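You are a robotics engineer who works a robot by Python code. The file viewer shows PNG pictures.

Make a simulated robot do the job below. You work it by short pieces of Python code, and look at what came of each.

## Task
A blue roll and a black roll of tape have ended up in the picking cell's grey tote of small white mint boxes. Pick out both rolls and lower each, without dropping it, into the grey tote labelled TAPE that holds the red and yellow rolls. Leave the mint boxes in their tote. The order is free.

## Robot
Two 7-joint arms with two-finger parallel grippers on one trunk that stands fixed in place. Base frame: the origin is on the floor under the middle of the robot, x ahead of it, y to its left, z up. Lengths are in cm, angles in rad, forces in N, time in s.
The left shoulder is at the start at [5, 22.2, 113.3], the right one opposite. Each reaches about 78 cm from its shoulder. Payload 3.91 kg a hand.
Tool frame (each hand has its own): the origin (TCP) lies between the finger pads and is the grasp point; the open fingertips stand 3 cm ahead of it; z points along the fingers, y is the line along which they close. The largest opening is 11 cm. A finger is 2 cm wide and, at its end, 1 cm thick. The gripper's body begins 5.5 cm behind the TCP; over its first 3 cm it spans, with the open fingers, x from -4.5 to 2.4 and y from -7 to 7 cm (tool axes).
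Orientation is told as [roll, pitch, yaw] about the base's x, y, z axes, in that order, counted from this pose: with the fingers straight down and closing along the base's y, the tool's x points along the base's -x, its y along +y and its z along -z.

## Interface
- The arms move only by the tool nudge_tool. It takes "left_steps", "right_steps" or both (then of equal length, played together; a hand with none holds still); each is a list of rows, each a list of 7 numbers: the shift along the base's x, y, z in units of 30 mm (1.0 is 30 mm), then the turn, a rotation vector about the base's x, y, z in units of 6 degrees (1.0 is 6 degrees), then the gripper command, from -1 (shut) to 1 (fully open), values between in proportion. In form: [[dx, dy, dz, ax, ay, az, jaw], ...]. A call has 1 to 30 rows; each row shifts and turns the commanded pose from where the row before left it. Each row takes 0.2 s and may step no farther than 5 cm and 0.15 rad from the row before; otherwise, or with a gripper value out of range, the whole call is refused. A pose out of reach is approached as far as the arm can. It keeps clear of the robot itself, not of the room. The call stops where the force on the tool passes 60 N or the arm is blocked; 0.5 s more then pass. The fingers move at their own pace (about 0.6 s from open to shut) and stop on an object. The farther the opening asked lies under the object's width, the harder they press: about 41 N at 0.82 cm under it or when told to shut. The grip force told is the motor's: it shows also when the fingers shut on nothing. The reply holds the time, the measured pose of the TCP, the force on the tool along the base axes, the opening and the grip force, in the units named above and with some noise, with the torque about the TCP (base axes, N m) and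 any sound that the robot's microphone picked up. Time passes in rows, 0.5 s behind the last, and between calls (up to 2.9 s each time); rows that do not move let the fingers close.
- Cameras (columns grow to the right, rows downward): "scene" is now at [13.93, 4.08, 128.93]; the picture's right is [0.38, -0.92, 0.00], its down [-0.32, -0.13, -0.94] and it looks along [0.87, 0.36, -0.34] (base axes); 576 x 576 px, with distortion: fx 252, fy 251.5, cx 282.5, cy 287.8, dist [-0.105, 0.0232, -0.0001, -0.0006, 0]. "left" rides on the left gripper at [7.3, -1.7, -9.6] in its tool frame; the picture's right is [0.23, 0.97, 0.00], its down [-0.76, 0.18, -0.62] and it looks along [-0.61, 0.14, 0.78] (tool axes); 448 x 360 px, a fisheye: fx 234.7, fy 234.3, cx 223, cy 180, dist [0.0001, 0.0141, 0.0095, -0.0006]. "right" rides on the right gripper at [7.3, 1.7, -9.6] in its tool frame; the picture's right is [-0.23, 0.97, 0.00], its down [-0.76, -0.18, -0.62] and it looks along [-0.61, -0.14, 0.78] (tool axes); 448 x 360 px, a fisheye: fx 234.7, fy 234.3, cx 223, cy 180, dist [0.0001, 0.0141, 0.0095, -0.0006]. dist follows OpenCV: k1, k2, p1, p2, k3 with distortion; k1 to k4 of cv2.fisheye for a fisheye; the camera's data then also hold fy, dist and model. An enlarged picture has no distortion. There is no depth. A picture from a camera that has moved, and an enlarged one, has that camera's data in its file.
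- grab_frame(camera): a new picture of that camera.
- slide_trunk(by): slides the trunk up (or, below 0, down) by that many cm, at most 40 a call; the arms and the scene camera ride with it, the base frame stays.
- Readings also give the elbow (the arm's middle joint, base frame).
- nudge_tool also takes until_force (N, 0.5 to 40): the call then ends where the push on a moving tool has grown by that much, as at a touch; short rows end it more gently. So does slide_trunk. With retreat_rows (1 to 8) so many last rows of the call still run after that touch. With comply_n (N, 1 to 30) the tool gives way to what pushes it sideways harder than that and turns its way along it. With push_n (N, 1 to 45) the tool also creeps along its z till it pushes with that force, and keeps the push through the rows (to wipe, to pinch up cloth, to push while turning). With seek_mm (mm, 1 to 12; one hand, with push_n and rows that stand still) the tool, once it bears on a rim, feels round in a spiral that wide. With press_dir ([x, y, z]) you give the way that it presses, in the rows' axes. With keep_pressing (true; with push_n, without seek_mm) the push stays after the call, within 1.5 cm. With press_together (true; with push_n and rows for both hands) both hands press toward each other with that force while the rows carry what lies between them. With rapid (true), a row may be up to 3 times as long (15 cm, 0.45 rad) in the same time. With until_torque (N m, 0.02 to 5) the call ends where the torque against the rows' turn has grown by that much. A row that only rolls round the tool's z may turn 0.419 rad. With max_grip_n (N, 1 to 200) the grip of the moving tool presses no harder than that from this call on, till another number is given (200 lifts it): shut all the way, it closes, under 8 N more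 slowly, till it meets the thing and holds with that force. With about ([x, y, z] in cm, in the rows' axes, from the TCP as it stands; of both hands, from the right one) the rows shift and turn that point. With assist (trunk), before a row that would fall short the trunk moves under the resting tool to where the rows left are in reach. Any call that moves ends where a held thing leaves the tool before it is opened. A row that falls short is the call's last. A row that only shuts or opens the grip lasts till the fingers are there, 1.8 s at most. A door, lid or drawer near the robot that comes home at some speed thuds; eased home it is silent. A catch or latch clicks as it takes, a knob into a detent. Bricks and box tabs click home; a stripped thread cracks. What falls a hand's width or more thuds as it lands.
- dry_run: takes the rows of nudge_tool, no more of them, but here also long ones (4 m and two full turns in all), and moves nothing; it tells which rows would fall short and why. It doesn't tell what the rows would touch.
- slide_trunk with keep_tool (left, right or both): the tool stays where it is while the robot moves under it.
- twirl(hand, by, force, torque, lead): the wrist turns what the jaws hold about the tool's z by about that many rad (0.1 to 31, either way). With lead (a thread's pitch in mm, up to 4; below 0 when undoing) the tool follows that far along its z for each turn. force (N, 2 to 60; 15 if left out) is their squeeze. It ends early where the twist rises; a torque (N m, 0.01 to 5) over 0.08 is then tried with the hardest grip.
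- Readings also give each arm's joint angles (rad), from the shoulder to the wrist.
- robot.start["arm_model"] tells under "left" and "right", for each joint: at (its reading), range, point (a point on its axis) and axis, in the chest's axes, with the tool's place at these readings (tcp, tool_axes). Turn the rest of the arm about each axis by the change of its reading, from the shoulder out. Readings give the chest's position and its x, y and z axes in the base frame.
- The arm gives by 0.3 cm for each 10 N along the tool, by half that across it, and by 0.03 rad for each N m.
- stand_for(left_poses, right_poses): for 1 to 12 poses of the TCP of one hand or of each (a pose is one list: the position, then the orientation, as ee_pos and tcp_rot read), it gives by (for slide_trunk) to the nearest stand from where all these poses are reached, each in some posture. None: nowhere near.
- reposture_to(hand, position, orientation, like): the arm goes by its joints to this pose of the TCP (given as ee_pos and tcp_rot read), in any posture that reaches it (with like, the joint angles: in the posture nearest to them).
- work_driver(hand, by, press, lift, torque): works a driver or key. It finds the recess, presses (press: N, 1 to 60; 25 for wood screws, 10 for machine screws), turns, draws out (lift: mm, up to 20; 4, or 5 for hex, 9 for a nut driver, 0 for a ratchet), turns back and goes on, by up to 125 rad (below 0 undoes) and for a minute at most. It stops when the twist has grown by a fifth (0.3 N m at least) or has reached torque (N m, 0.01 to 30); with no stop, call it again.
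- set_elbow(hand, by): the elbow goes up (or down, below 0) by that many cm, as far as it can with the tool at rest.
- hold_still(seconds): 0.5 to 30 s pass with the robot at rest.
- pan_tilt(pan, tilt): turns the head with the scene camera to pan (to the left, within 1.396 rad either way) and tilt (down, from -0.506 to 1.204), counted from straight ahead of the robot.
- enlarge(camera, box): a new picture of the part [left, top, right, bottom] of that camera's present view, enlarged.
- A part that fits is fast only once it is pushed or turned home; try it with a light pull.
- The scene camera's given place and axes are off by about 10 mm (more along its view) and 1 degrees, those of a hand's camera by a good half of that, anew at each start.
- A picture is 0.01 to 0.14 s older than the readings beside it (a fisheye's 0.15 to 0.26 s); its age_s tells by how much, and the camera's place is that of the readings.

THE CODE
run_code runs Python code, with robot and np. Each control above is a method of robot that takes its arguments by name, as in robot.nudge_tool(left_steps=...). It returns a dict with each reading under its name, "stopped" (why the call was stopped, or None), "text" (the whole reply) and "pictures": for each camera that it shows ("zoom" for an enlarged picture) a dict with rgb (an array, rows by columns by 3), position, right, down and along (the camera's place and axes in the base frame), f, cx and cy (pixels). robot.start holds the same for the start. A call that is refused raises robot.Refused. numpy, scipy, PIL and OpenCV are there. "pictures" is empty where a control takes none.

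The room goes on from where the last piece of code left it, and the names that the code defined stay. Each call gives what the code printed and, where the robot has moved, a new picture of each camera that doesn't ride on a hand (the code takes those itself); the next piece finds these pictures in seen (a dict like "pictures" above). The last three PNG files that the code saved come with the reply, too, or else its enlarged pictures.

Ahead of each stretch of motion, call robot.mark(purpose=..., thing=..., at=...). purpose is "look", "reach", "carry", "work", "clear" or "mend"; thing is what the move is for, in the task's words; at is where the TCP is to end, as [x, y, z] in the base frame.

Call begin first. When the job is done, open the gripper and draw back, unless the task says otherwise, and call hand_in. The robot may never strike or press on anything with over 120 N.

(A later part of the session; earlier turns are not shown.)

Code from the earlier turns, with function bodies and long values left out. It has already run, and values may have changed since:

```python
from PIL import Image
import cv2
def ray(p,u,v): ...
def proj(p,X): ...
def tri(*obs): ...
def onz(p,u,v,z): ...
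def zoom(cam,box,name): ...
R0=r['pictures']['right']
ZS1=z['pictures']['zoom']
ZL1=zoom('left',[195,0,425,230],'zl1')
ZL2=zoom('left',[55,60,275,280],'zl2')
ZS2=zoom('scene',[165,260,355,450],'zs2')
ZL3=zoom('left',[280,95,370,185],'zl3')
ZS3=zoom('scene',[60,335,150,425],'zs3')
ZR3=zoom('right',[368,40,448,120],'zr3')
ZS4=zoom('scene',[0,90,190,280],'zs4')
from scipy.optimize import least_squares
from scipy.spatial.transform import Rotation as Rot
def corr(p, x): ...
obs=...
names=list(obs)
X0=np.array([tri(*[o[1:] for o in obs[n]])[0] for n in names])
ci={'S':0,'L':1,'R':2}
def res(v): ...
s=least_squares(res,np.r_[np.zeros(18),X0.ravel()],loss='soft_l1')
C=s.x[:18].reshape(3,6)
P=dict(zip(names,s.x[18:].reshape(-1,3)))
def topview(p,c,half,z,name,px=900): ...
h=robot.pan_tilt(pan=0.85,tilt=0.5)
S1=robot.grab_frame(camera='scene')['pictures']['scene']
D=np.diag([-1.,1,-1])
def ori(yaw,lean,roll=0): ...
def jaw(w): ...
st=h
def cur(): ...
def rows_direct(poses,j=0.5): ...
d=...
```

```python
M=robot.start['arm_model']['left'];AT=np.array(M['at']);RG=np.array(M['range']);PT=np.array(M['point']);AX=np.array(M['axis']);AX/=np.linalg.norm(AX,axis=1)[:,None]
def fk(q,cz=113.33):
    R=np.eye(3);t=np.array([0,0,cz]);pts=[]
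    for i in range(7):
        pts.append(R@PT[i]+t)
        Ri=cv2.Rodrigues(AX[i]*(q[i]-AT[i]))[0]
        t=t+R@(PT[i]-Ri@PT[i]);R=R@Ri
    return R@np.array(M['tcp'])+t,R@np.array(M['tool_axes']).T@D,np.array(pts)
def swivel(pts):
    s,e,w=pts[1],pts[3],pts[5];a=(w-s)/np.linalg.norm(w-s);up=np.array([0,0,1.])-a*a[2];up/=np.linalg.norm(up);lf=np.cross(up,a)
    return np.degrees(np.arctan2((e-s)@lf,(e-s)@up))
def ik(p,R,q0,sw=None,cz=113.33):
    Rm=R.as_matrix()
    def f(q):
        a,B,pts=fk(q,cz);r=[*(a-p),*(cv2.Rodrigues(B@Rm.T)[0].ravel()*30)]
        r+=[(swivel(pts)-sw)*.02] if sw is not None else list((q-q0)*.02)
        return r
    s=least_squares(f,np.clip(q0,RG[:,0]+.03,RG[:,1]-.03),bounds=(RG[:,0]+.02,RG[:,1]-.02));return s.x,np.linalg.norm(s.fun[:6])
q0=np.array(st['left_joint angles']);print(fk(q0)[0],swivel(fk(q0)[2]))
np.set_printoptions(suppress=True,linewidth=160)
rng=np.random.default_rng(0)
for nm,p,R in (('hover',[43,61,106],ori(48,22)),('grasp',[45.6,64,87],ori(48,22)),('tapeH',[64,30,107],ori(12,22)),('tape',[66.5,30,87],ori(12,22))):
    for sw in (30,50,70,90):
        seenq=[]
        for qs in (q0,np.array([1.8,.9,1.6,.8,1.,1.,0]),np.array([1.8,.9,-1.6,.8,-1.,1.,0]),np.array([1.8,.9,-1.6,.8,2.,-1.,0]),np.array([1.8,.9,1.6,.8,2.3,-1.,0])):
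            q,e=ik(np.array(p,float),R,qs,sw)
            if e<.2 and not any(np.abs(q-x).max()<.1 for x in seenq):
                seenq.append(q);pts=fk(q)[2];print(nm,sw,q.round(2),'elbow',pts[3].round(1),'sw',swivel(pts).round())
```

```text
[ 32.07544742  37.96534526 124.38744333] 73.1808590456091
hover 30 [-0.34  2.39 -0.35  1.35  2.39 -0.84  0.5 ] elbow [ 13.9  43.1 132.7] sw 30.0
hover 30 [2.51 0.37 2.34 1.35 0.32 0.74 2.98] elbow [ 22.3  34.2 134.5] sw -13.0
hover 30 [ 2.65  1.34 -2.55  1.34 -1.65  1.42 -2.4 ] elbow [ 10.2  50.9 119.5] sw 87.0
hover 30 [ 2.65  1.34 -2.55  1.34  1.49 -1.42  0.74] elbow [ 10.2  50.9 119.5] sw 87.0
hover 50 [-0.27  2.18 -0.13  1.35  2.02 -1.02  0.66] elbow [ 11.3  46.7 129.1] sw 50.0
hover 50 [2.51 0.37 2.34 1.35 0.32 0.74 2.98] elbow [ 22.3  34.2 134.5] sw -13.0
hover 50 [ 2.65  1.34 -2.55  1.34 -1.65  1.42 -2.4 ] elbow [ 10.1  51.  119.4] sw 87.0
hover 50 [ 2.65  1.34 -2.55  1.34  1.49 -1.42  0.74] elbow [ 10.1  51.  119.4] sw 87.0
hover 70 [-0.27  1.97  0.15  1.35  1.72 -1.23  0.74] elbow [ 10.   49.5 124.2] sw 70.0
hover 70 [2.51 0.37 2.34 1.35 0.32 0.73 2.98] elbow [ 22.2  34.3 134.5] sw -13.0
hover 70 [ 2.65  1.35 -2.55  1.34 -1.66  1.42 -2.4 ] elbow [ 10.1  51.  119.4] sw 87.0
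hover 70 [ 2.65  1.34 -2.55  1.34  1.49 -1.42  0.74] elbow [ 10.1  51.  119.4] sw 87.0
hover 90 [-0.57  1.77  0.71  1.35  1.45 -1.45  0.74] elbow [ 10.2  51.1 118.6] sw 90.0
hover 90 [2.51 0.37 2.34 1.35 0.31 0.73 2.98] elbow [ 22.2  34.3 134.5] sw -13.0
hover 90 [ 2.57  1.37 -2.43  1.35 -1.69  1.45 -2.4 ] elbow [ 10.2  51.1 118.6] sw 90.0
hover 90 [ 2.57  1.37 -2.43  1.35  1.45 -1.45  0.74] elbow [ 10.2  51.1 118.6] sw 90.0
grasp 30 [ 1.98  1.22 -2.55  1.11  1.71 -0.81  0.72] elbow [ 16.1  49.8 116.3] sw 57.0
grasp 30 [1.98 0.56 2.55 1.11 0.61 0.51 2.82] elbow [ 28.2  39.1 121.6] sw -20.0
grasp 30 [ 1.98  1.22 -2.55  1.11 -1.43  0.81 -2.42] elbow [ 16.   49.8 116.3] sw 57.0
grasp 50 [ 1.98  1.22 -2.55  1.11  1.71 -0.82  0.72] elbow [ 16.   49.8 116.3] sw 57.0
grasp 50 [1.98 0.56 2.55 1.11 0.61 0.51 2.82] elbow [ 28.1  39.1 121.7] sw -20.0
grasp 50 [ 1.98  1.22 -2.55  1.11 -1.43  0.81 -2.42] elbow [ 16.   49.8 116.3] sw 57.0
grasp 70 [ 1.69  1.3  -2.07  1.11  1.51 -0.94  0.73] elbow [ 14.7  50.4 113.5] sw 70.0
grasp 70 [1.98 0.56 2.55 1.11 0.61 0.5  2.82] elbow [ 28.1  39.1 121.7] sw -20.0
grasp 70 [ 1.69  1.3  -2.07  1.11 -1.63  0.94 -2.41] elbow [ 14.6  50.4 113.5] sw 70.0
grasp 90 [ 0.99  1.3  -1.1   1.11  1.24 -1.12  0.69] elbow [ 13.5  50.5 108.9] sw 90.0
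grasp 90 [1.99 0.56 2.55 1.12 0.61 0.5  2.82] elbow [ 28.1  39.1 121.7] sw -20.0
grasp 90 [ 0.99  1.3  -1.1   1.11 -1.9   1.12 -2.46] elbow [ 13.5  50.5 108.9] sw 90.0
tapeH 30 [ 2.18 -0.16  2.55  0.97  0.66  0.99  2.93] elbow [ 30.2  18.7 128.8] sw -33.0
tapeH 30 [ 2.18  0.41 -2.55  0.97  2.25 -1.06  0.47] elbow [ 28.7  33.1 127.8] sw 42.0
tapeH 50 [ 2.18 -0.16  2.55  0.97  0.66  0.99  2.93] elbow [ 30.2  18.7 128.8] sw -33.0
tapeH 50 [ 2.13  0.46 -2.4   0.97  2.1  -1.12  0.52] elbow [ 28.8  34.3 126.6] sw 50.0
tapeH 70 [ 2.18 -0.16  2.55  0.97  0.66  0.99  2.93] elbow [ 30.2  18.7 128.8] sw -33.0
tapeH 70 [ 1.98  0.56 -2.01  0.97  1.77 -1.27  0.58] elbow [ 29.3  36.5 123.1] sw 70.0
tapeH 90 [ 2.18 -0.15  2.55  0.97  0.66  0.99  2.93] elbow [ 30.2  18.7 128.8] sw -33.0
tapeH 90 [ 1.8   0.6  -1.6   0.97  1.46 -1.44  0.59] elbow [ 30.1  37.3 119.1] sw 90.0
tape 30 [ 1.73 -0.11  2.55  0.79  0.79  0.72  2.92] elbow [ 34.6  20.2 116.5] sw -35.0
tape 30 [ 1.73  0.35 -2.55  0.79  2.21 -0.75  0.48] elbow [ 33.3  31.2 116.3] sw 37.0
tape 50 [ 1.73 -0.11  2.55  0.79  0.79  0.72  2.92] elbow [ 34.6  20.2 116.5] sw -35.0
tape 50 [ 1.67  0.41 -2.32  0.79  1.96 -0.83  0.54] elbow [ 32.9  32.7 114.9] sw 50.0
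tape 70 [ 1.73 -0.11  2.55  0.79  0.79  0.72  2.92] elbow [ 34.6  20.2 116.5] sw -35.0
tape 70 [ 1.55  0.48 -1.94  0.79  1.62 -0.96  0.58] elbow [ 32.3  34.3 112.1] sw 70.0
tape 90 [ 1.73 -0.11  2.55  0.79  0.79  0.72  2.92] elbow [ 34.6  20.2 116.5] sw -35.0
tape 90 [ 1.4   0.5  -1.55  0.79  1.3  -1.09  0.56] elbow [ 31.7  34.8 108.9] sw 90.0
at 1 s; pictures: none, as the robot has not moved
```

```python
LEAN=22
for hp in ([42,60.5,106],[41,59,108]):
  for sw in (90,100):
    qh,e=ik(np.array(hp,float),ori(50,LEAN),np.array([2.57,1.37,-2.43,1.35,1.45,-1.45,.74]),sw);print(hp,sw,qh.round(2),e)
    for t in np.linspace(0,1,9):
        a,B,pts=fk(q0+(qh-q0)*t);print('  ',a.round(1),Rot.from_matrix(B).as_euler('xyz',degrees=True).round(),'elbow',pts[3].round(1),'wrist',pts[5].round(1))
```

```text
[42, 60.5, 106] 90 [ 2.7   1.39 -2.55  1.41  1.43 -1.47  0.8 ] 0.0006631567170757652
   [ 32.1  38.  124.4] [ 0. -0.  0.] elbow [  6.   44.7 132.9] wrist [ 32.1  38.  143.4]
   [ 29.4  46.7 122.7] [-5. -6. 18.] elbow [  0.9  47.1 129.3] wrist [ 27.   47.7 141.5]
   [ 27.4  53.1 118.1] [-12.  -7.  32.] elbow [ -2.   49.  124.4] wrist [ 23.5  55.3 136.6]
   [ 27.6  56.6 112. ] [-17.  -4.  41.] elbow [ -2.3  50.5 119.4] wrist [ 22.8  59.9 130.1]
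   [ 30.   57.5 106.3] [-19.  -2.  46.] elbow [ -0.5  51.5 115.4] wrist [ 25.1  61.4 124.3]
   [ 33.9  57.  102.5] [-18.  -2.  47.] elbow [  2.7  52.  113.3] wrist [ 29.2  60.5 120.6]
   [ 37.8  56.5 101.2] [-14.  -5.  47.] elbow [  6.   52.  113.3] wrist [ 33.5  58.3 119.6]
   [ 40.9  57.4 102.4] [ -7. -12.  48.] elbow [  8.5  51.8 115.3] wrist [ 36.5  56.1 120.9]
   [ 42.   60.5 106. ] [  0. -22.  50.] elbow [  9.3  51.3 118.5] wrist [ 37.4  55.  123.6]
[42, 60.5, 106] 100 [ 2.11  1.45 -1.84  1.41  1.31 -1.58  0.78] 3.231146724079357e-05
   [ 32.1  38.  124.4] [ 0. -0.  0.] elbow [  6.   44.7 132.9] wrist [ 32.1  38.  143.4]
   [ 30.2  45.7 123.2] [-3. -6. 16.] elbow [  1.9  46.8 129.9] wrist [ 28.1  46.  142.1]
   [ 28.5  52.  120.1] [-7. -8. 29.] elbow [ -0.6  48.7 126. ] wrist [ 25.   52.7 138.7]
   [ 28.   56.4 115.5] [-11.  -8.  39.] elbow [ -1.4  50.1 121.8] wrist [ 23.7  57.4 134. ]
   [ 29.1  58.8 110.7] [-12.  -7.  45.] elbow [ -0.6  51.1 118.1] wrist [ 24.6  60.  129.1]
   [ 31.7  59.7 106.7] [-12.  -7.  49.] elbow [  1.5  51.8 115.3] wrist [ 27.2  60.6 125.1]
   [ 35.2  59.8 104.3] [-10.  -9.  50.] elbow [  4.4  52.  113.9] wrist [ 30.8  59.5 122.8]
   [ 38.8  59.9 104. ] [ -5. -14.  50.] elbow [  7.4  51.9 114.1] wrist [ 34.5  57.5 122.4]
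   [ 42.   60.5 106. ] [ -0. -22.  50.] elbow [  9.9  51.6 115.7] wrist [ 37.4  55.  123.6]
[41, 59, 108] 90 [ 2.79  1.41 -2.55  1.47  1.41 -1.56  0.83] 0.007491725366569384
   [ 32.1  38.  124.4] [ 0. -0.  0.] elbow [  6.   44.7 132.9] wrist [ 32.1  38.  143.4]
   [ 29.   46.6 122.8] [-4. -6. 18.] elbow [  0.7  47.  129.3] wrist [ 26.8  47.4 141.7]
   [ 26.8  52.8 118.4] [-11.  -7.  32.] elbow [ -2.3  49.  124.4] wrist [ 23.   54.8 136.9]
   [ 26.8  56.1 112.5] [-16.  -4.  41.] elbow [ -2.7  50.4 119.3] wrist [ 22.3  59.2 130.7]
   [ 29.3  56.9 107.2] [-18.  -2.  45.] elbow [ -0.8  51.4 115.2] wrist [ 24.6  60.7 125.2]
   [ 33.1  56.2 103.8] [-17.  -2.  46.] elbow [  2.3  51.9 113.1] wrist [ 28.7  59.6 122. ]
   [ 37.   55.5 102.9] [-13.  -5.  46.] elbow [  5.6  52.  113.1] wrist [ 32.8  57.2 121.3]
   [ 40.   56.2 104.4] [ -7. -12.  47.] elbow [  8.   51.8 115.1] wrist [ 35.6  54.8 122.8]
   [ 41.  59. 108.] [  0. -22.  50.] elbow [  8.6  51.4 118.3] wrist [ 36.4  53.5 125.6]
[41, 59, 108] 100 [ 2.45  1.46 -2.14  1.47  1.34 -1.63  0.82] 5.21099467882843e-06
   [ 32.1  38.  124.4] [ 0. -0.  0.] elbow [  6.   44.7 132.9] wrist [ 32.1  38.  143.4]
   [ 29.5  46.1 123.2] [-3. -6. 17.] elbow [  1.3  46.9 129.7] wrist [ 27.3  46.5 142.1]
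   [ 27.3  52.3 119.6] [-8. -8. 30.] elbow [ -1.6  48.7 125.3] wrist [ 23.8  53.3 138.3]
   [ 26.8  56.2 114.6] [-12.  -7.  40.] elbow [ -2.3  50.2 120.7] wrist [ 22.6  57.9 133.1]
   [ 28.4  57.9 109.7] [-14.  -5.  45.] elbow [ -1.2  51.2 116.8] wrist [ 23.9  60.  128. ]
   [ 31.4  58.  106. ] [-14.  -5.  48.] elbow [  1.3  51.8 114.2] wrist [ 27.1  59.9 124.4]
   [ 35.2  57.7 104.4] [-11.  -7.  48.] elbow [  4.4  52.  113.3] wrist [ 30.9  58.2 122.9]
   [ 38.7  57.8 105.1] [ -6. -13.  49.] elbow [  7.3  51.9 114.2] wrist [ 34.3  55.8 123.5]
   [ 41.  59. 108.] [ -0. -22.  50.] elbow [  9.1  51.6 116.6] wrist [ 36.4  53.5 125.6]
at 1 s; pictures: none, as the robot has not moved
```

```python
hp=[42.5,60.5,105.5]
qh,e=ik(np.array(hp,float),ori(50,LEAN),np.array([2.57,1.37,-2.43,1.35,1.45,-1.45,.74]),94);print(qh.round(2))
robot.mark(purpose='reach',thing='black roll of tape',at=hp)
st=robot.reposture_to(hand='left',position=hp,orientation=[0,-float(np.radians(LEAN)),float(np.radians(50))],like=[float(a) for a in qh])
print(st['text'])
def look(name):
    q=robot.grab_frame(camera='left')['pictures']['left'];Image.fromarray(np.clip((q['rgb']/255.)**0.7*255,0,255).astype(np.uint8)).resize((896,720),Image.LANCZOS).save(name+'.png');return q
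L1=look('l1')
print({n:proj(corr(L1,C[1]),P[n])[0].round(1) for n in ('blue','black','sb1')})
```

```text
[ 2.43  1.42 -2.24  1.39  1.38 -1.5   0.79]
time: 5.9
left_ee_pos: [42.54, 60.54, 105.49]
left_tcp_rot: [0.003, -0.383, 0.869]
left_contact_force: [-0.4, -1.0, -0.2]
left_ft_torque: [-0.01, -0.02, 0.0]
left_gripper_width: 11.02
left_grasp_force: 0.1
left_joint angles: [2.297, 1.428, -2.079, 1.389, 1.349, -1.529, 0.785]
left_elbow: [10.16, 51.56, 116.37]
right_ee_pos: [27.39, 5.49, 130.39]
right_tcp_rot: [-0.001, 0.0, 0.002]
right_contact_force: [0.3, -0.1, -0.2]
right_ft_torque: [0.02, 0.0, 0.0]
right_gripper_width: 10.99
right_grasp_force: 0.1
right_joint angles: [2.419, -0.016, -1.312, 1.192, -0.789, 2.009, -1.635]
right_elbow: [24.28, -19.71, 136.2]
trunk travel left (down, up): [-37.5, 10.7]
chest position: [-0.02, 0.04, 113.32]
chest axes: [[1.0, 0.0, 0.0], [0.0, 1.0, 0.0], [0.0, 0.0, 1.0]]
head pan, tilt: [0.59, 0.415]
{'blue': array([292.6,  87.8]), 'black': array([226.8,  68.3]), 'sb1': array([195.1,  29.4])}
at 6 s; pictures: scene, l1.png
```

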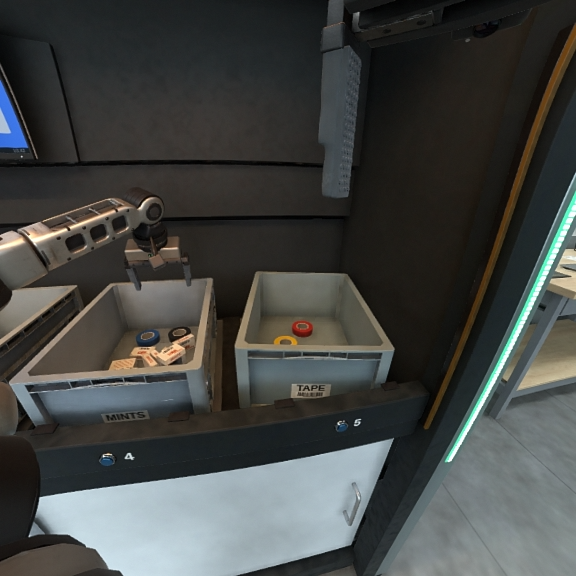

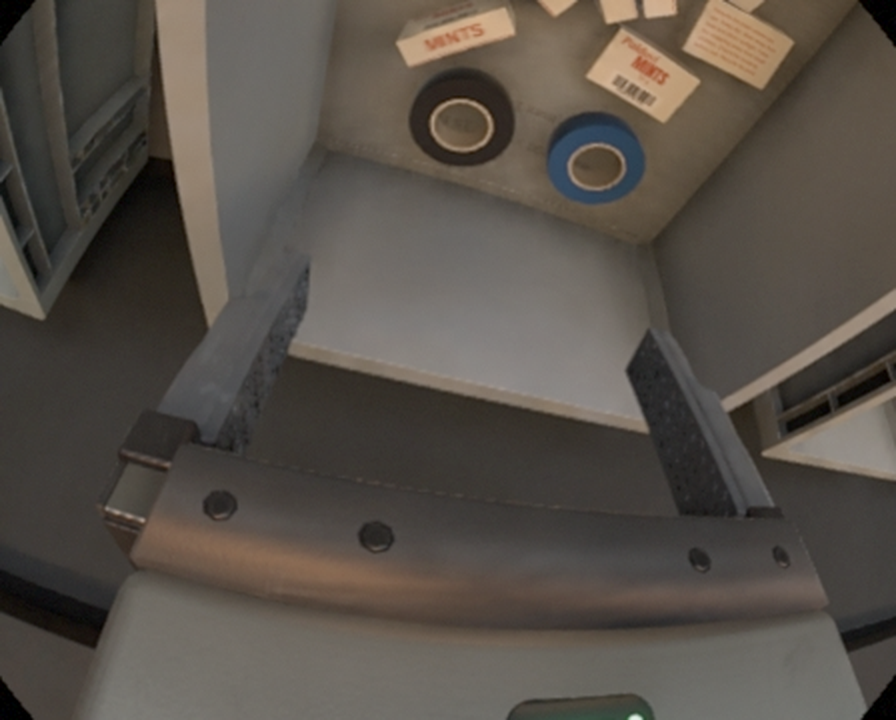

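```python
ZL4=zoom('left',[190,0,330,140],'zl4')
ZF1=zoom('left',[110,100,190,180],'zf1')
ZF2=zoom('left',[290,140,370,220],'zf2')
for n,q in (('zl4',ZL4),('zf1',ZF1),('zf2',ZF2)):
    Image.fromarray(np.clip((q['rgb']/255.)**0.6*255,0,255).astype(np.uint8)).resize((896,896),Image.LANCZOS).save(n+'.png')
```

```text
at 6 s; pictures: zl4.png, zf1.png, zf2.png
```

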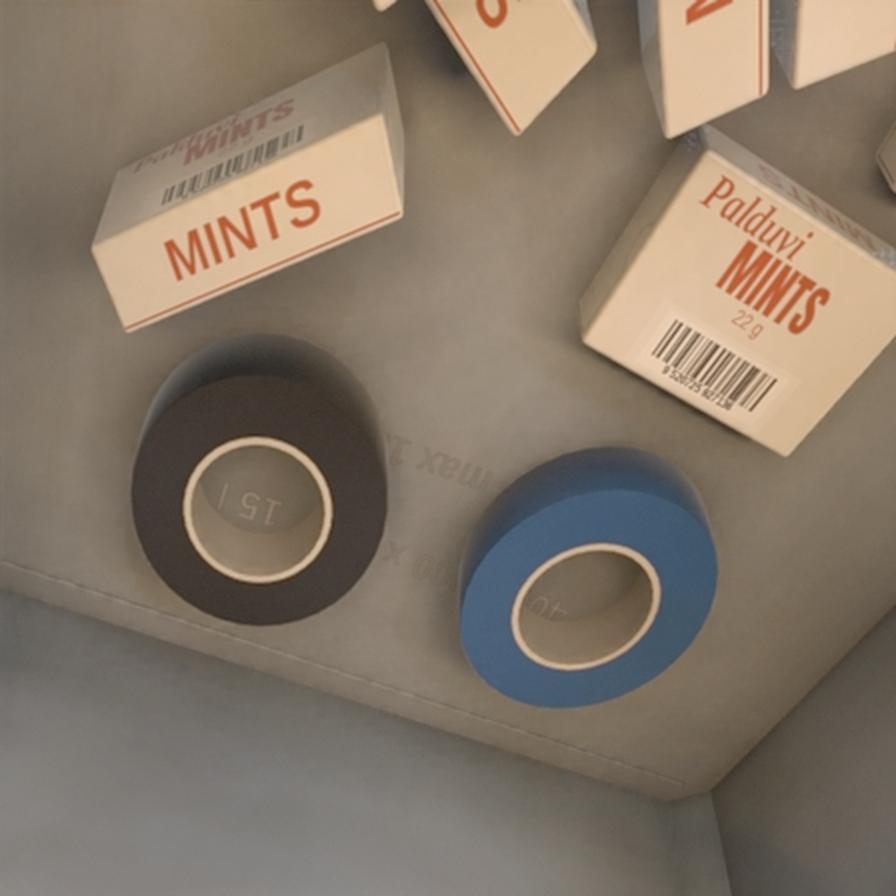

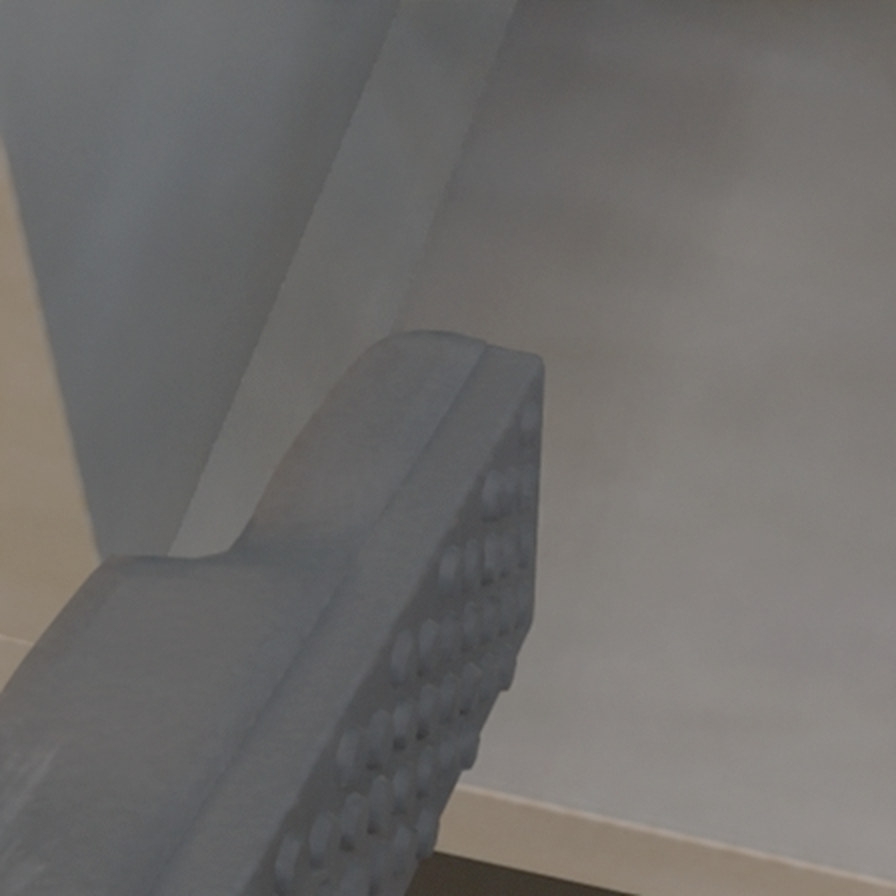

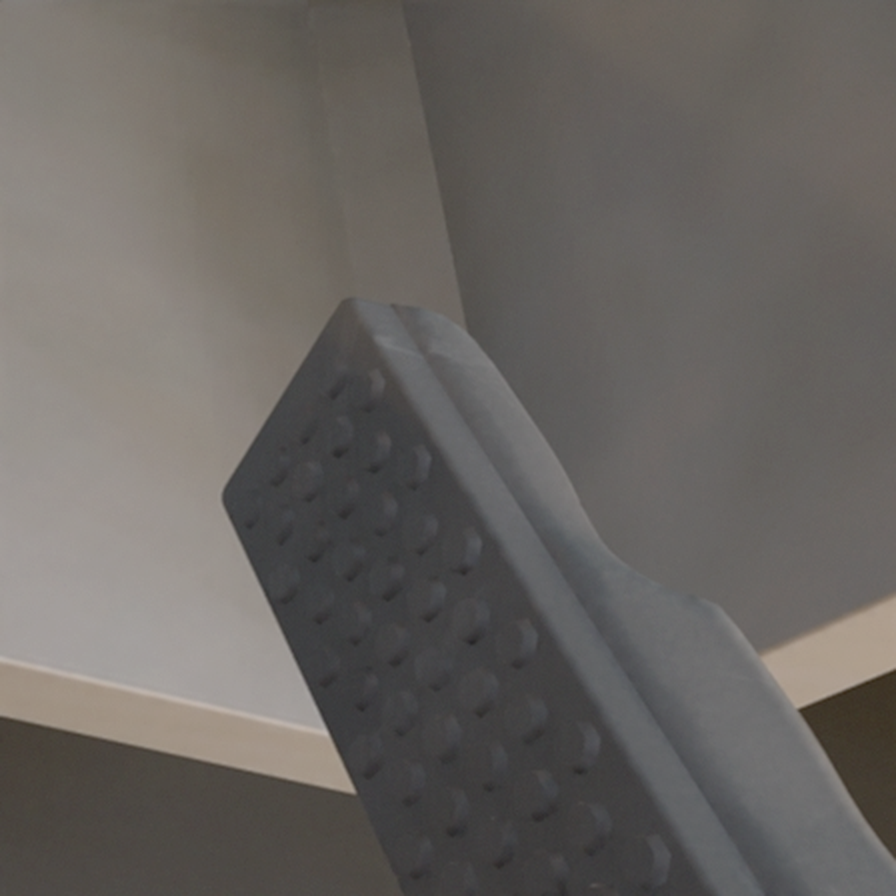

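```python
h2=lambda u,v:((u+.5)/2-.5,(v+.5)/2-.5)
obs['blue'].append(('L',ZL4,*h2(586,607)));obs['black'].append(('L',ZL4,*h2(258,510)))
obs['sb1'].append(('L',ZL4,*h2(92,247)));obs['sb2'].append(('L',ZL4,*h2(126,333)))
obs['sb3']=[('L',ZL3,138,193),('L',ZL4,*h2(403,216)),('S',ZS3,346,254)]
obs['fb1']=[('L',ZL3,331,111),('L',ZL4,*h2(787,457)),('S',ZS3,23,387)]
obs['fb2']=[('L',ZL3,221,154),('L',ZL4,*h2(583,341)),('S',ZS3,69,325)]
for n in ('top1','top2','top3'): obs.pop(n,None)
obs['fb1']=[('L',ZL3,331,111),('L',ZL4,*h2(787,457)),('S',ZS3,69,325)]
obs['fb2']=[('L',ZL3,221,154),('L',ZL4,*h2(583,341)),('S',ZS3,229,298)]
p1,R1=cur();T1=R1.as_matrix()@D
fing=[(ZF1,[1,-5.5,3],h2(545,355)),(ZF1,[-1,-5.5,3],h2(534,622)),(ZF2,[1,5.5,3],h2(348,295)),(ZF2,[-1,5.5,3],h2(220,497))]
print([ (proj(p,p1+T1@x)[0]-uv).round(1) for p,x,uv in fing], ZF1['f'])
def fit():
    global C,P,names
    names=list(obs);X0=np.array([tri(*[o[1:] for o in obs[n]])[0] for n in names])
    def rr(v):
        r=list(res(v[:-2]));c=v[6:12]
        for p,x,uv in fing: r+=list((proj(corr(p,c),p1+T1@(np.array(x)*[1+v[-2],1,1]+[0,0,v[-1]]))[0]-uv)/5)
        return np.array(r+[v[-2]/.1,v[-1]/.15])
    s=least_squares(rr,np.r_[np.zeros(18),X0.ravel(),0,0],loss='soft_l1')
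    C=s.x[:18].reshape(3,6);print(C.round(3),s.x[-2:].round(2));P=dict(zip(names,s.x[18:-2].reshape(-1,3)))
    for n in names: print(n,P[n].round(2),[ tuple((proj(corr(p,C[ci[k]]),P[n])[0]-[u,w]).round(1).tolist()) for k,p,u,w in obs[n]])
    print('fing',(s.fun[-10:-2]*5).round(1))
fit()
print(np.linalg.norm(P['tnl']-P['tnr']),np.linalg.norm(P['tnl']-P['tfl']),np.linalg.norm(P['mnr']-P['mfr']),np.linalg.norm(P['mfl']-P['mfr']))
topview(corr(ZL4,C[1]),[42,66],12,P['black'][2],'t3');
```

```text
[array([-90.9, -57.5]), array([-84.7, -47.5]), array([-83.7, -51.5]), array([-78.4, -45.3])] 1111.1
[[ 0.086  0.648 -0.555 -0.004  0.006 -0.013]
 [-1.037 -0.639  0.041 -0.002 -0.006 -0.002]
 [ 0.001  0.057  0.401  0.     0.     0.003]] [-0.03 -0.13]
blue [39.62 69.53 86.41] [(-0.1, 0.3), (-0.6, 0.0), (0.5, 0.3), (0.0, 0.2)]
black [46.33 63.58 86.29] [(-0.2, -0.1), (-0.7, -0.2), (-0.2, 0.1), (0.2, 0.4)]
red [70.48 36.2  86.24] [(-0.1, 0.1), (-0.1, 0.2)]
yellow [60.59 35.94 86.24] [(-0.1, 0.1), (-0.2, 0.3)]
mnr [31.16 33.38 99.44] [(-1.2, 0.1), (-0.6, 1.0), (-0.5, 0.3)]
mfr [59.24 61.65 99.54] [(-0.2, 0.3), (-0.3, 0.5)]
mfl [ 38.16  81.93 100.17] [(-1.0, 0.2), (-1.4, 1.7)]
tnl [38.28 32.54 99.78] [(0.2, 0.2), (-0.1, 0.3), (0.8, -0.7)]
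tnr [54.15  8.28 99.76] [(0.1, -0.2), (-0.5, 0.3), (0.9, -1.1)]
tfl [71.2  54.36 99.8 ] [(0.8, -0.2), (1.0, -0.6), (-0.1, -0.5)]
sb1 [46.39 56.71 87.85] [(-0.4, 0.1), (-0.2, 0.1), (-0.2, 0.7), (0.1, 0.0)]
sb2 [46.62 58.28 87.78] [(0.5, -0.3), (0.3, 0.0), (-0.1, -1.0), (0.2, -0.1)]
sb3 [40.89 58.88 87.86] [(0.5, -0.3), (-0.1, -0.1), (0.2, -0.1)]
fb1 [34.77 67.79 85.99] [(0.1, -0.4), (-0.4, -0.1), (-0.1, -0.2)]
fb2 [38.4  63.37 85.93] [(0.8, 0.7), (0.4, -0.3), (0.5, 0.2)]
fing [-0.2  0.  -0.9  1.5 -0.9 -2.2 -0.3 -2.2]
28.994319679179604 39.49458507997641 39.84251833776126 29.25995975818437
at 6 s; pictures: t3.png
```

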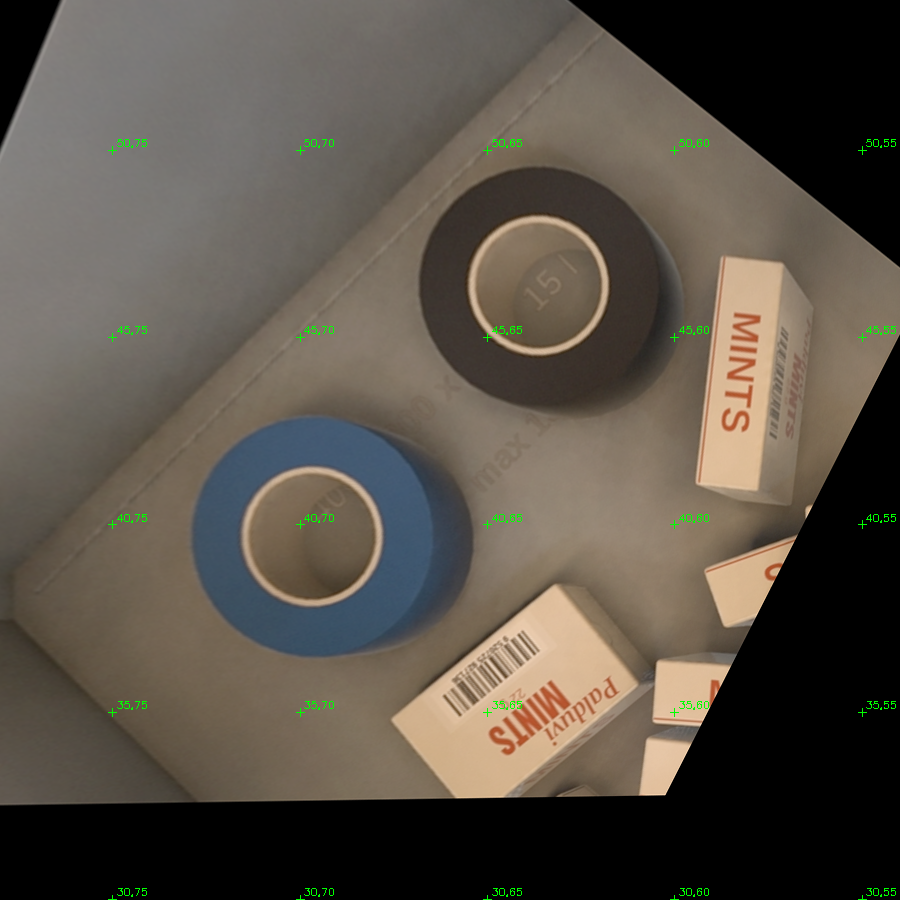

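```python
from scipy.interpolate import PchipInterpolator
def plan(wps,w,n=None,vmax=3.0,w0=None):
    p,R=cur();ps=np.array([p]+[np.array(a,float) for a,_ in wps]);Rs=Rot.concatenate([R]+[b for _,b in wps])
    d=np.r_[0,np.cumsum(np.linalg.norm(np.diff(ps,axis=0),axis=1)+1e-6)]
    sp=PchipInterpolator(d,ps);eu=PchipInterpolator(d,np.unwrap(Rs.as_euler('xyz'),axis=0))
    if n is None: n=int(min(30,max(3,np.ceil(d[-1]/vmax)+3)))
    v=np.minimum(1,np.minimum(np.arange(1,n+1)/2.5,np.arange(n,0,-1)/3.5));s=np.cumsum(v)/v.sum()*d[-1]
    rows=[]
    for k,t in enumerate(s):
        q=sp(t);Q=Rot.from_euler('xyz',eu(t))
        rows.append([float(a) for a in (*((q-p)/3),*((Q*R.inv()).as_rotvec()/np.radians(6)),jaw(w))]);p,R=q,Q
    return rows
def show():
    print({k[5:]:st[k] for k in st if k.startswith('left_')},'chest',st['chest position'],'stopped',st['stopped'])
    print([t for t in st['text'].split('\n') if not t.startswith(('left_','right_','chest','head','trunk'))])
def go(wps,w,n=None,vmax=3.0,**kw):
    global st
    st=robot.nudge_tool(left_steps=plan(wps,w,n,vmax),**kw);show()
fw=lambda yaw:np.array([np.cos(np.radians(yaw)),np.sin(np.radians(yaw)),0])
G=P['black']-0.8*fw(50);G[2]=87.85
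pre=G+[0,0,4]-0.3*fw(50)
print(robot.dry_run(left_steps=plan([(pre,ori(50,LEAN)),(G,ori(50,LEAN))],8.2))['text'])
robot.mark(purpose='reach',thing='black roll of tape',at=G.round(2).tolist())
go([(pre,ori(50,LEAN))],8.2,vmax=2.2)
L2=look('l2')
print({n:proj(corr(L2,C[1]),P[n])[0].round(1)*2 for n in ('blue','black','sb1','sb2')})
```

```text
every row is in reach
{'ee_pos': [45.67, 62.71, 91.81], 'tcp_rot': [-0.003, -0.379, 0.879], 'contact_force': [0.0, 1.1, 0.4], 'ft_torque': [-0.02, -0.03, 0.0], 'gripper_width': 8.19, 'grasp_force': 0.0, 'joint angles': [1.908, 1.332, -2.154, 1.208, 1.463, -1.08, 0.81], 'elbow': [13.67, 50.77, 115.15]} chest [-0.02, 0.04, 113.32] stopped None
['time: 8.4', "left joints allow a turn about the tool's z of: [3.665, -2.094]"]
{'blue': array([690.2, 315.8]), 'black': array([483.8, 253.8]), 'sb1': array([359., 124.]), 'sb2': array([386.4, 170.8])}
at 8 s; pictures: scene, l2.png
```

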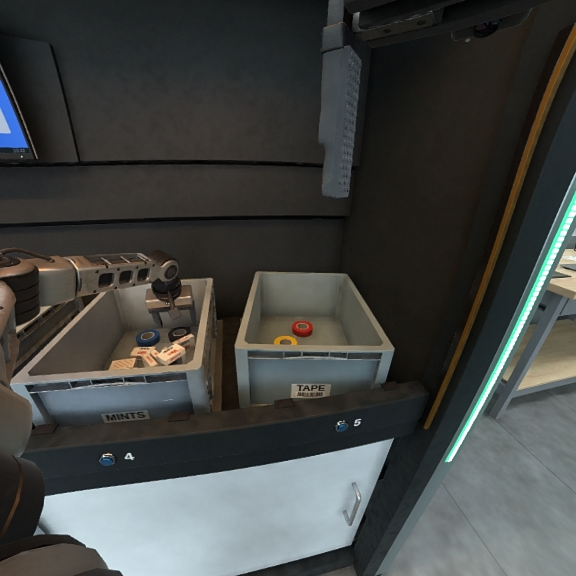

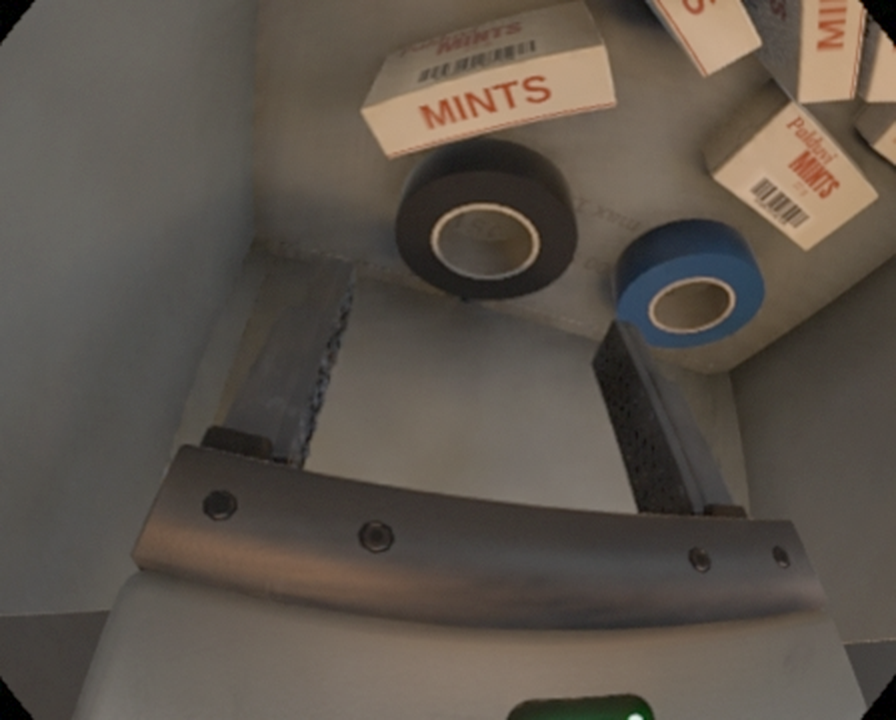

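```python
ZL5=zoom('left',[170,20,390,240],'zl5')
im,f=topview(corr(ZL5,C[1]),[43,65],10,P['black'][2],'t3')
def ring(p,c,z,r0=1.8):
    # fit bright core ring in the plane z
    g=cv2.cvtColor(p['rgb'],cv2.COLOR_RGB2GRAY).astype(np.float32);c=np.array(c[:2],float)
    for it,span in enumerate((.8,.4,.25)):
        a=np.linspace(0,2*np.pi,72,endpoint=False);rr=np.linspace(r0-span,r0+span,61)
        X=np.stack([c[0]+np.outer(np.cos(a),rr),c[1]+np.outer(np.sin(a),rr),np.full((72,61),z)],-1)
        uv=proj(p,X.reshape(-1,3)).reshape(72,61,2).astype(np.float32)
        v=cv2.remap(p['rgb'][...,0].astype(np.float32),uv[...,0],uv[...,1],cv2.INTER_CUBIC)
        pts=X[np.arange(72),v.argmax(1),:2]
        s=least_squares(lambda x:np.linalg.norm(pts-x[:2],axis=1)-x[2],[*c,r0],loss='cauchy',f_scale=.05);c=s.x[:2];r0=s.x[2]
    return np.r_[c,z].round(2),round(r0,3),round(float(np.median(abs(s.fun))),3)
for n in ('black','blue'):
    for p in (ZL3,ZL4,ZL5): print(n,ring(corr(p,C[1]),P[n],86.3),corr(p,C[1])['position'].round(1))
```

```text
black (array([46.34, 63.55, 86.3 ]), np.float64(1.77), 0.002) [ 24.5  35.1 133.5]
black (array([46.39, 63.63, 86.3 ]), np.float64(1.771), 0.009) [ 38.   50.7 111.3]
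black (array([46.08, 63.15, 86.3 ]), np.float64(1.73), 0.008) [41.  52.8 97.5]
blue (array([39.65, 69.58, 86.3 ]), np.float64(1.771), 0.007) [ 24.5  35.1 133.5]
blue (array([39.69, 69.67, 86.3 ]), np.float64(1.774), 0.009) [ 38.   50.7 111.3]
blue (array([39.5 , 69.09, 86.3 ]), np.float64(1.743), 0.009) [41.  52.8 97.5]
at 8 s; pictures: zl5.png, t3.png
```

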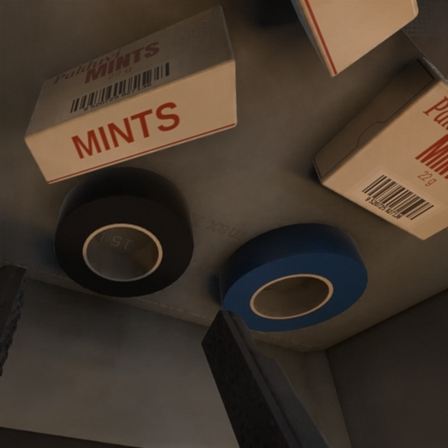

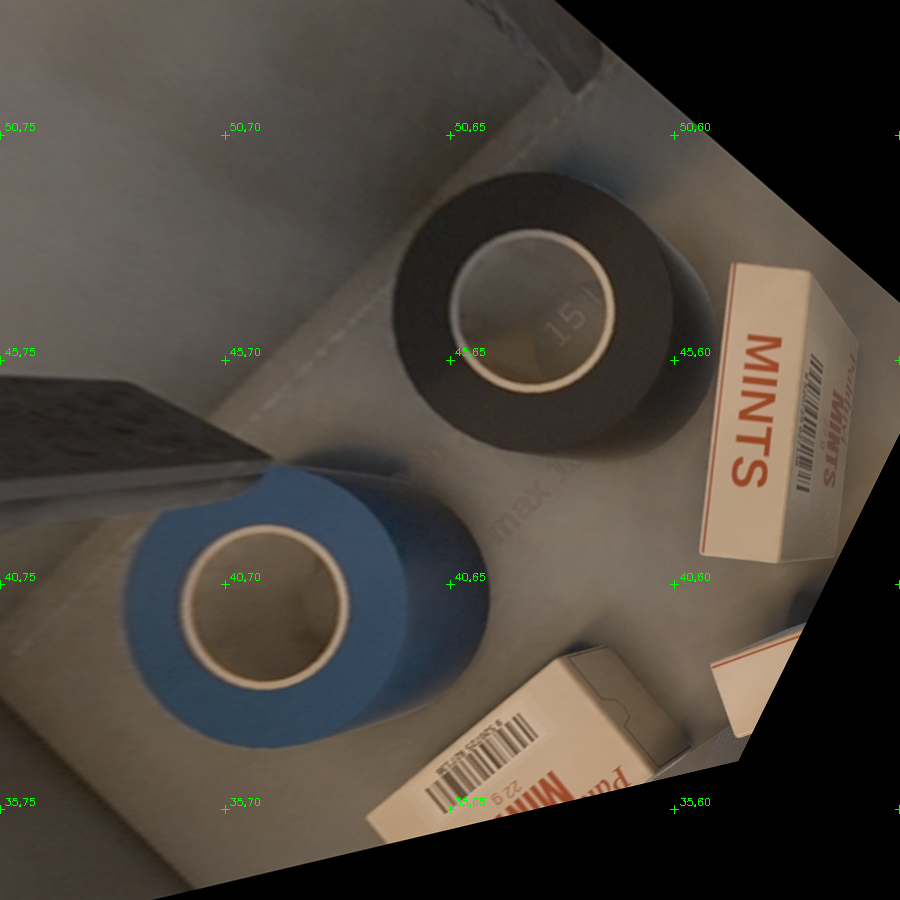

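```python
ZT=85.9;FL=ZT-1.9
BK=ring(corr(ZL5,C[1]),P['black'],ZT)[0];BL=ring(corr(ZL5,C[1]),P['blue'],ZT)[0];print(BK,BL)
G=BK-0.8*fw(50);G[2]=FL+0.35+3.156
robot.mark(purpose='reach',thing='black roll of tape',at=G.round(2).tolist())
go([(G,ori(50,LEAN))],8.2,n=6,until_force=6)
if st['stopped'] is None and abs(st['left_ee_pos'][2]-G[2])<.3:
    st=robot.nudge_tool(left_steps=[[0,0,0,0,0,0,-1]],max_grip_n=25);show()
L3=look('l3')
```

```text
[46.26 63.52 85.9 ] [39.45 69.67 85.9 ]
{'ee_pos': [45.66, 62.73, 89.31], 'tcp_rot': [-0.007, -0.389, 0.874], 'contact_force': [0.3, -0.5, 1.8], 'ft_torque': [-0.04, -0.07, -0.01], 'gripper_width': 8.19, 'grasp_force': 0.0, 'joint angles': [1.833, 1.323, -2.154, 1.197, 1.466, -1.0, 0.824], 'elbow': [13.93, 50.87, 114.75]} chest [-0.03, 0.02, 113.31] stopped stopped in row 5 (left hand): the force on the tool changed by as much as was asked; the commanded pose now lies on the row's line, as far along as the tool got
['time: 10.4', "left joints allow a turn about the tool's z of: [3.84, -2.094]", "stopped in row 5 (left hand): the force on the tool changed by as much as was asked; the commanded pose now lies on the row's line, as far along as the tool got"]
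at 10 s; pictures: scene, l3.png
```

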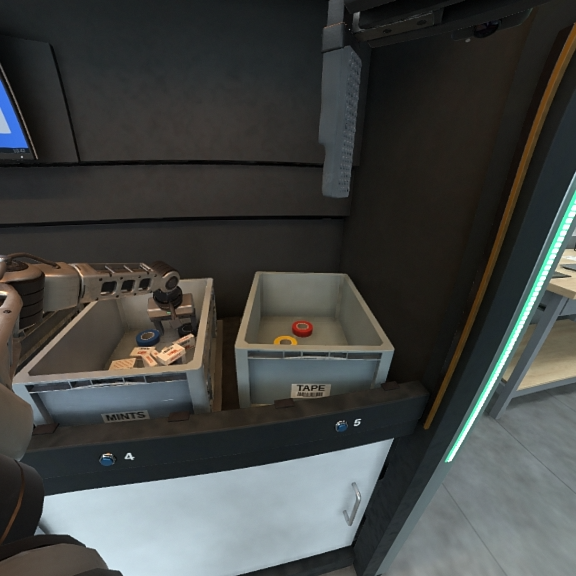

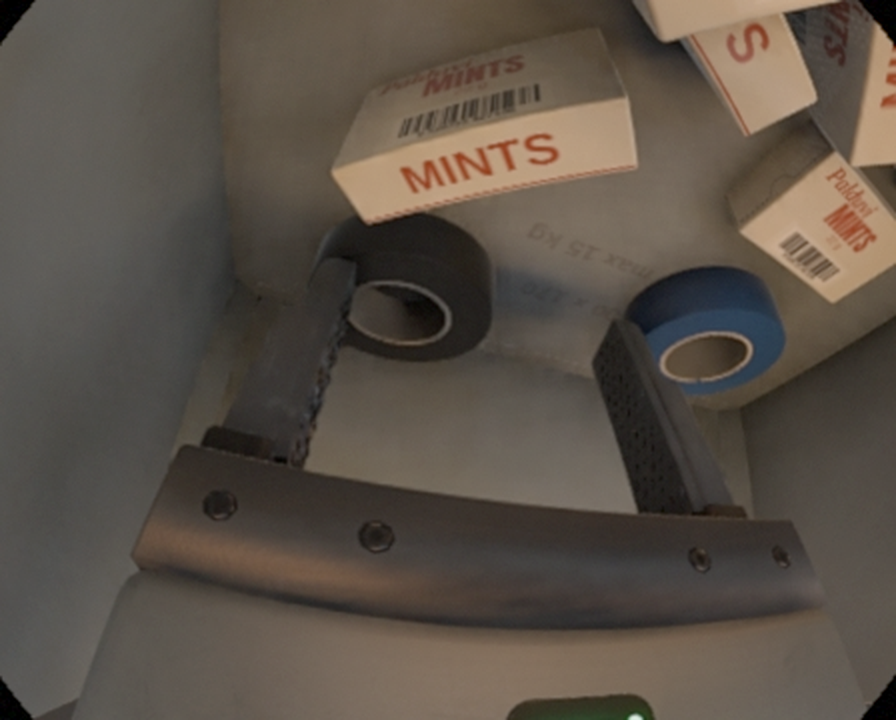

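```python
ZL6=zoom('left',[110,40,330,260],'zl6')
Image.fromarray(np.clip((ZL6['rgb']/255.)**0.5*255,0,255).astype(np.uint8)).resize((896,896),Image.LANCZOS).save('zl6.png')
c=onz(corr(L3,C[1]),199,156,ZT);print(c)
print(ring(corr(ZL6,C[1]),c,ZT))
print(ring(corr(L3,C[1]),BL,ZT))
im,f=topview(corr(ZL6,C[1]),[48,61],10,ZT,'t3')
ZS6=zoom('scene',[130,270,230,370],'zs6')
um=(P['mfr']-P['mnr']);um[2]=0;um/=np.linalg.norm(um);vm=np.array([-um[1],um[0],0])
print('tote coords',(c-P['mnr'])@um,(c-P['mnr'])@vm,np.degrees(np.arctan2(um[1],um[0])))
```

```text
[49.54117953 63.39437851 85.9       ]
(array([49.67, 63.57, 85.9 ]), np.float64(1.813), 0.01)
(array([39.56, 70.05, 85.9 ]), np.float64(1.834), 0.016)
tote coords 34.248350340944924 8.110158427546628 45.19076670899508
at 10 s; pictures: zl6.png, t3.png, zs6.png
```

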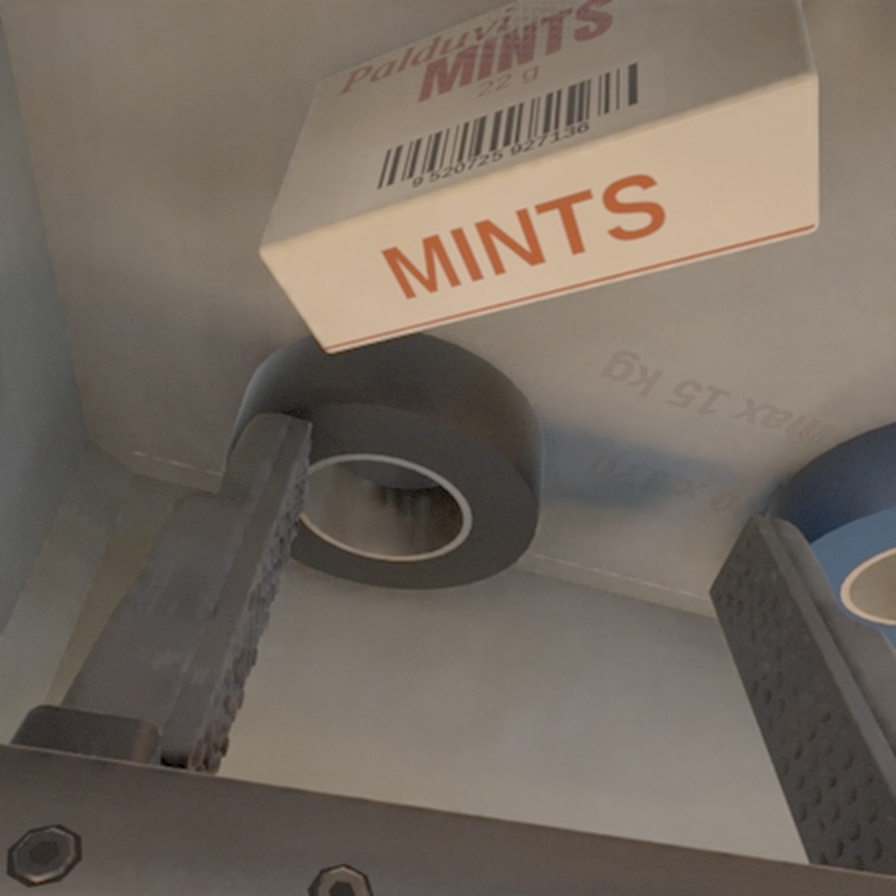

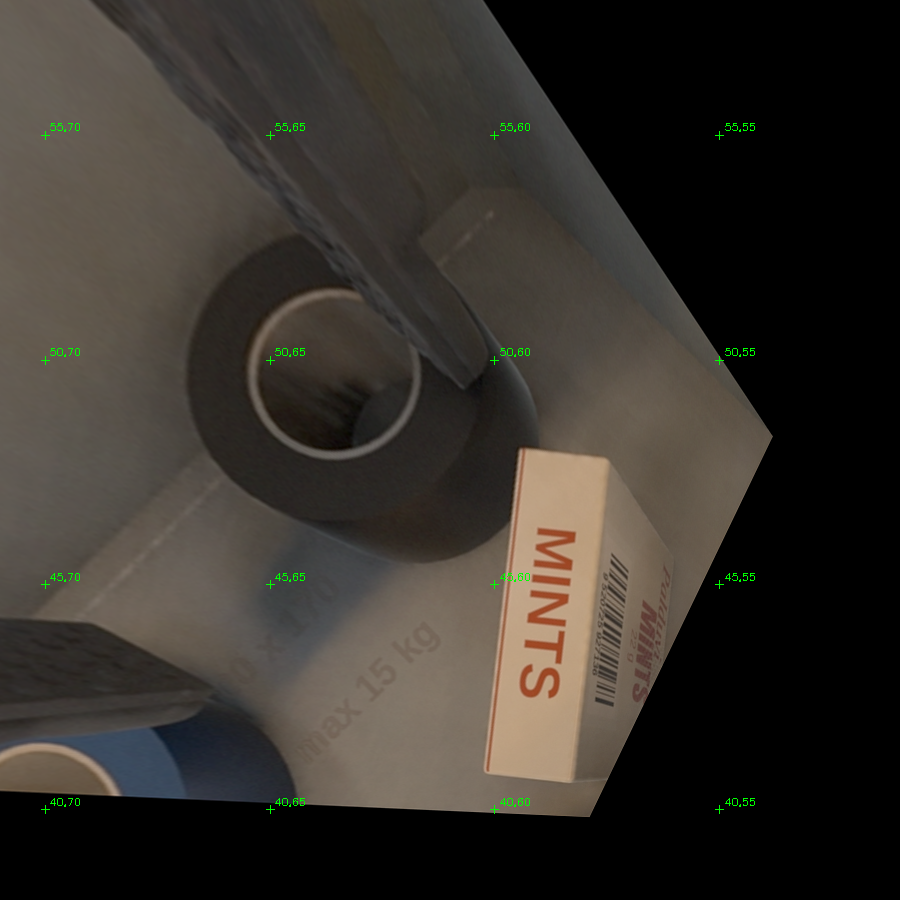

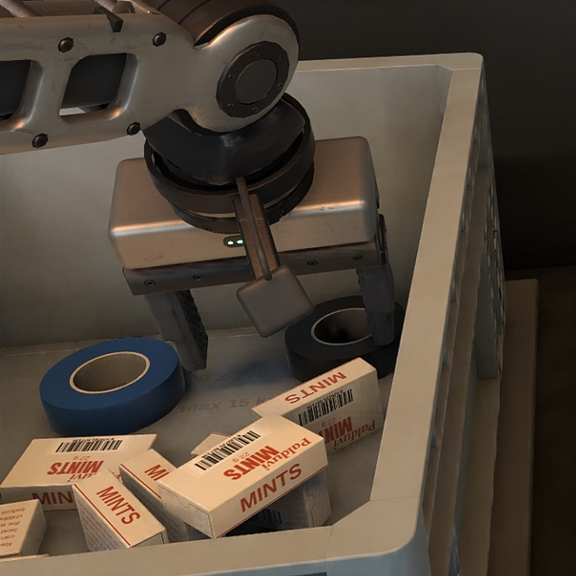

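```python
tc=lambda X:(round(float((X-P['mnr'])@um),2),round(float((X-P['mnr'])@vm),2))
for u,v in ((208,10),(212,180),(228,300),(160,10),(180,200),(300,345),(640,420)): print('rim',tc(onz(corr(L1,C[1]),*h2(u,v),99.6)))
for u,v in ((222,100),(234,280),(560,372)): print('floor',tc(onz(corr(L3,C[1]),*h2(u,v),84.2)))
for u,v in ((330,60),(320,140),(500,198),(720,165)): print('floor1',tc(onz(corr(L1,C[1]),*h2(u,v),84.2)))
def intool(p,u,v,ax,val,pp,TT):
    o,d=ray(p,u,v);o=TT.T@(o-pp);d=TT.T@d;return (o+d*(val-o[ax])/d[ax]).round(2)
for u,v in ((182,446),(792,522),(132,555),(826,606),(125,585),(835,625)): print(intool(corr(L1,C[1]),*h2(u,v),0,2.4,p1,T1))
p0=np.array(robot.start['left_ee_pos'])
for u,v in ((86,190),(250,172),(120,307),(283,310),(105,256),(268,250)): print('scene',intool(corr(ZS4,C[0]),u,v,0,2.4,p0,D))
```

```text
rim (22.18, 1.31)
rim (28.46, 1.12)
rim (35.98, 1.07)
rim (22.31, -0.18)
rim (29.78, -0.37)
rim (38.76, 4.75)
rim (39.0, 25.72)
floor (28.44, 1.41)
floor (37.14, 1.27)
floor (38.26, 16.61)
floor1 (31.05, 1.59)
floor1 (37.45, 1.7)
floor1 (38.41, 15.34)
floor1 (28.41, 28.35)
[ 2.4  -5.42 -5.66]
[ 2.4   5.06 -5.74]
[ 2.4  -5.43 -7.39]
[ 2.4   4.96 -7.55]
[ 2.4  -5.37 -7.78]
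[ 2.4   4.99 -7.93]
scene [ 2.4   4.48 -9.75]
scene [ 2.4  -6.2  -9.63]
scene [ 2.4   4.83 -5.41]
scene [ 2.4  -6.11 -5.24]
scene [ 2.4   4.69 -7.37]
scene [ 2.4  -6.11 -7.22]
at 10 s; pictures: none, as the robot has not moved
```

```python
ZT=86.05;FL=ZT-1.9
BK=ring(corr(ZL6,C[1]),c,ZT)[0];print(BK)
G=BK-0.8*fw(46)+0.2*vm;G[2]=FL+0.35+3.156
pc,_=cur()
robot.mark(purpose='mend',thing='black roll of tape',at=G.round(2).tolist())
go([(pc+[0.1,0,1.0],ori(50,LEAN)),([(pc[0]+G[0])/2,(pc[1]+G[1])/2,90.9],ori(48,LEAN)),([G[0],G[1],90.2],ori(46,LEAN)),(G,ori(46,LEAN))],8.2,n=14,until_force=6)
L4=look('l4')
c2=ring(corr(L4,C[1]),BK,ZT);print(c2)
if st['stopped'] is None and abs(st['left_ee_pos'][2]-G[2])<.3 and np.linalg.norm(c2[0]-BK)<.6:
    robot.mark(purpose='reach',thing='black roll of tape',at=G.round(2).tolist())
    st=robot.nudge_tool(left_steps=[[0,0,0,0,0,0,-1]],max_grip_n=25);show()
    L5=look('l5')
```

```text
[49.53 63.4  86.05]
{'ee_pos': [48.73, 63.05, 87.53], 'tcp_rot': [0.004, -0.381, 0.799], 'contact_force': [0.1, -0.5, -0.1], 'ft_torque': [0.03, 0.04, -0.01], 'gripper_width': 8.19, 'grasp_force': 0.1, 'joint angles': [1.686, 1.185, -2.098, 0.984, 1.604, -0.937, 0.658], 'elbow': [17.99, 48.87, 113.79]} chest [-0.02, 0.04, 113.32] stopped None
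['time: 13.9', "left joints allow a turn about the tool's z of: [3.665, -2.269]"]
(array([49.17, 62.96, 86.05]), np.float64(1.686), 0.017)
{'ee_pos': [48.74, 63.05, 87.53], 'tcp_rot': [0.004, -0.381, 0.799], 'contact_force': [1.1, 0.2, -0.5], 'mean force': [0.05, -0.05, -0.33], 'ft_torque': [0.03, -0.02, 0.01], 'gripper_width': 6.4, 'grasp_force': 19.7, 'joint angles': [1.686, 1.185, -2.098, 0.984, 1.604, -0.937, 0.658], 'elbow': [17.99, 48.87, 113.79]} chest [-0.02, 0.04, 113.32] stopped None
['time: 14.8', "left joints allow a turn about the tool's z of: [3.665, -2.269]"]
at 15 s; pictures: scene, l4.png, l5.png
```

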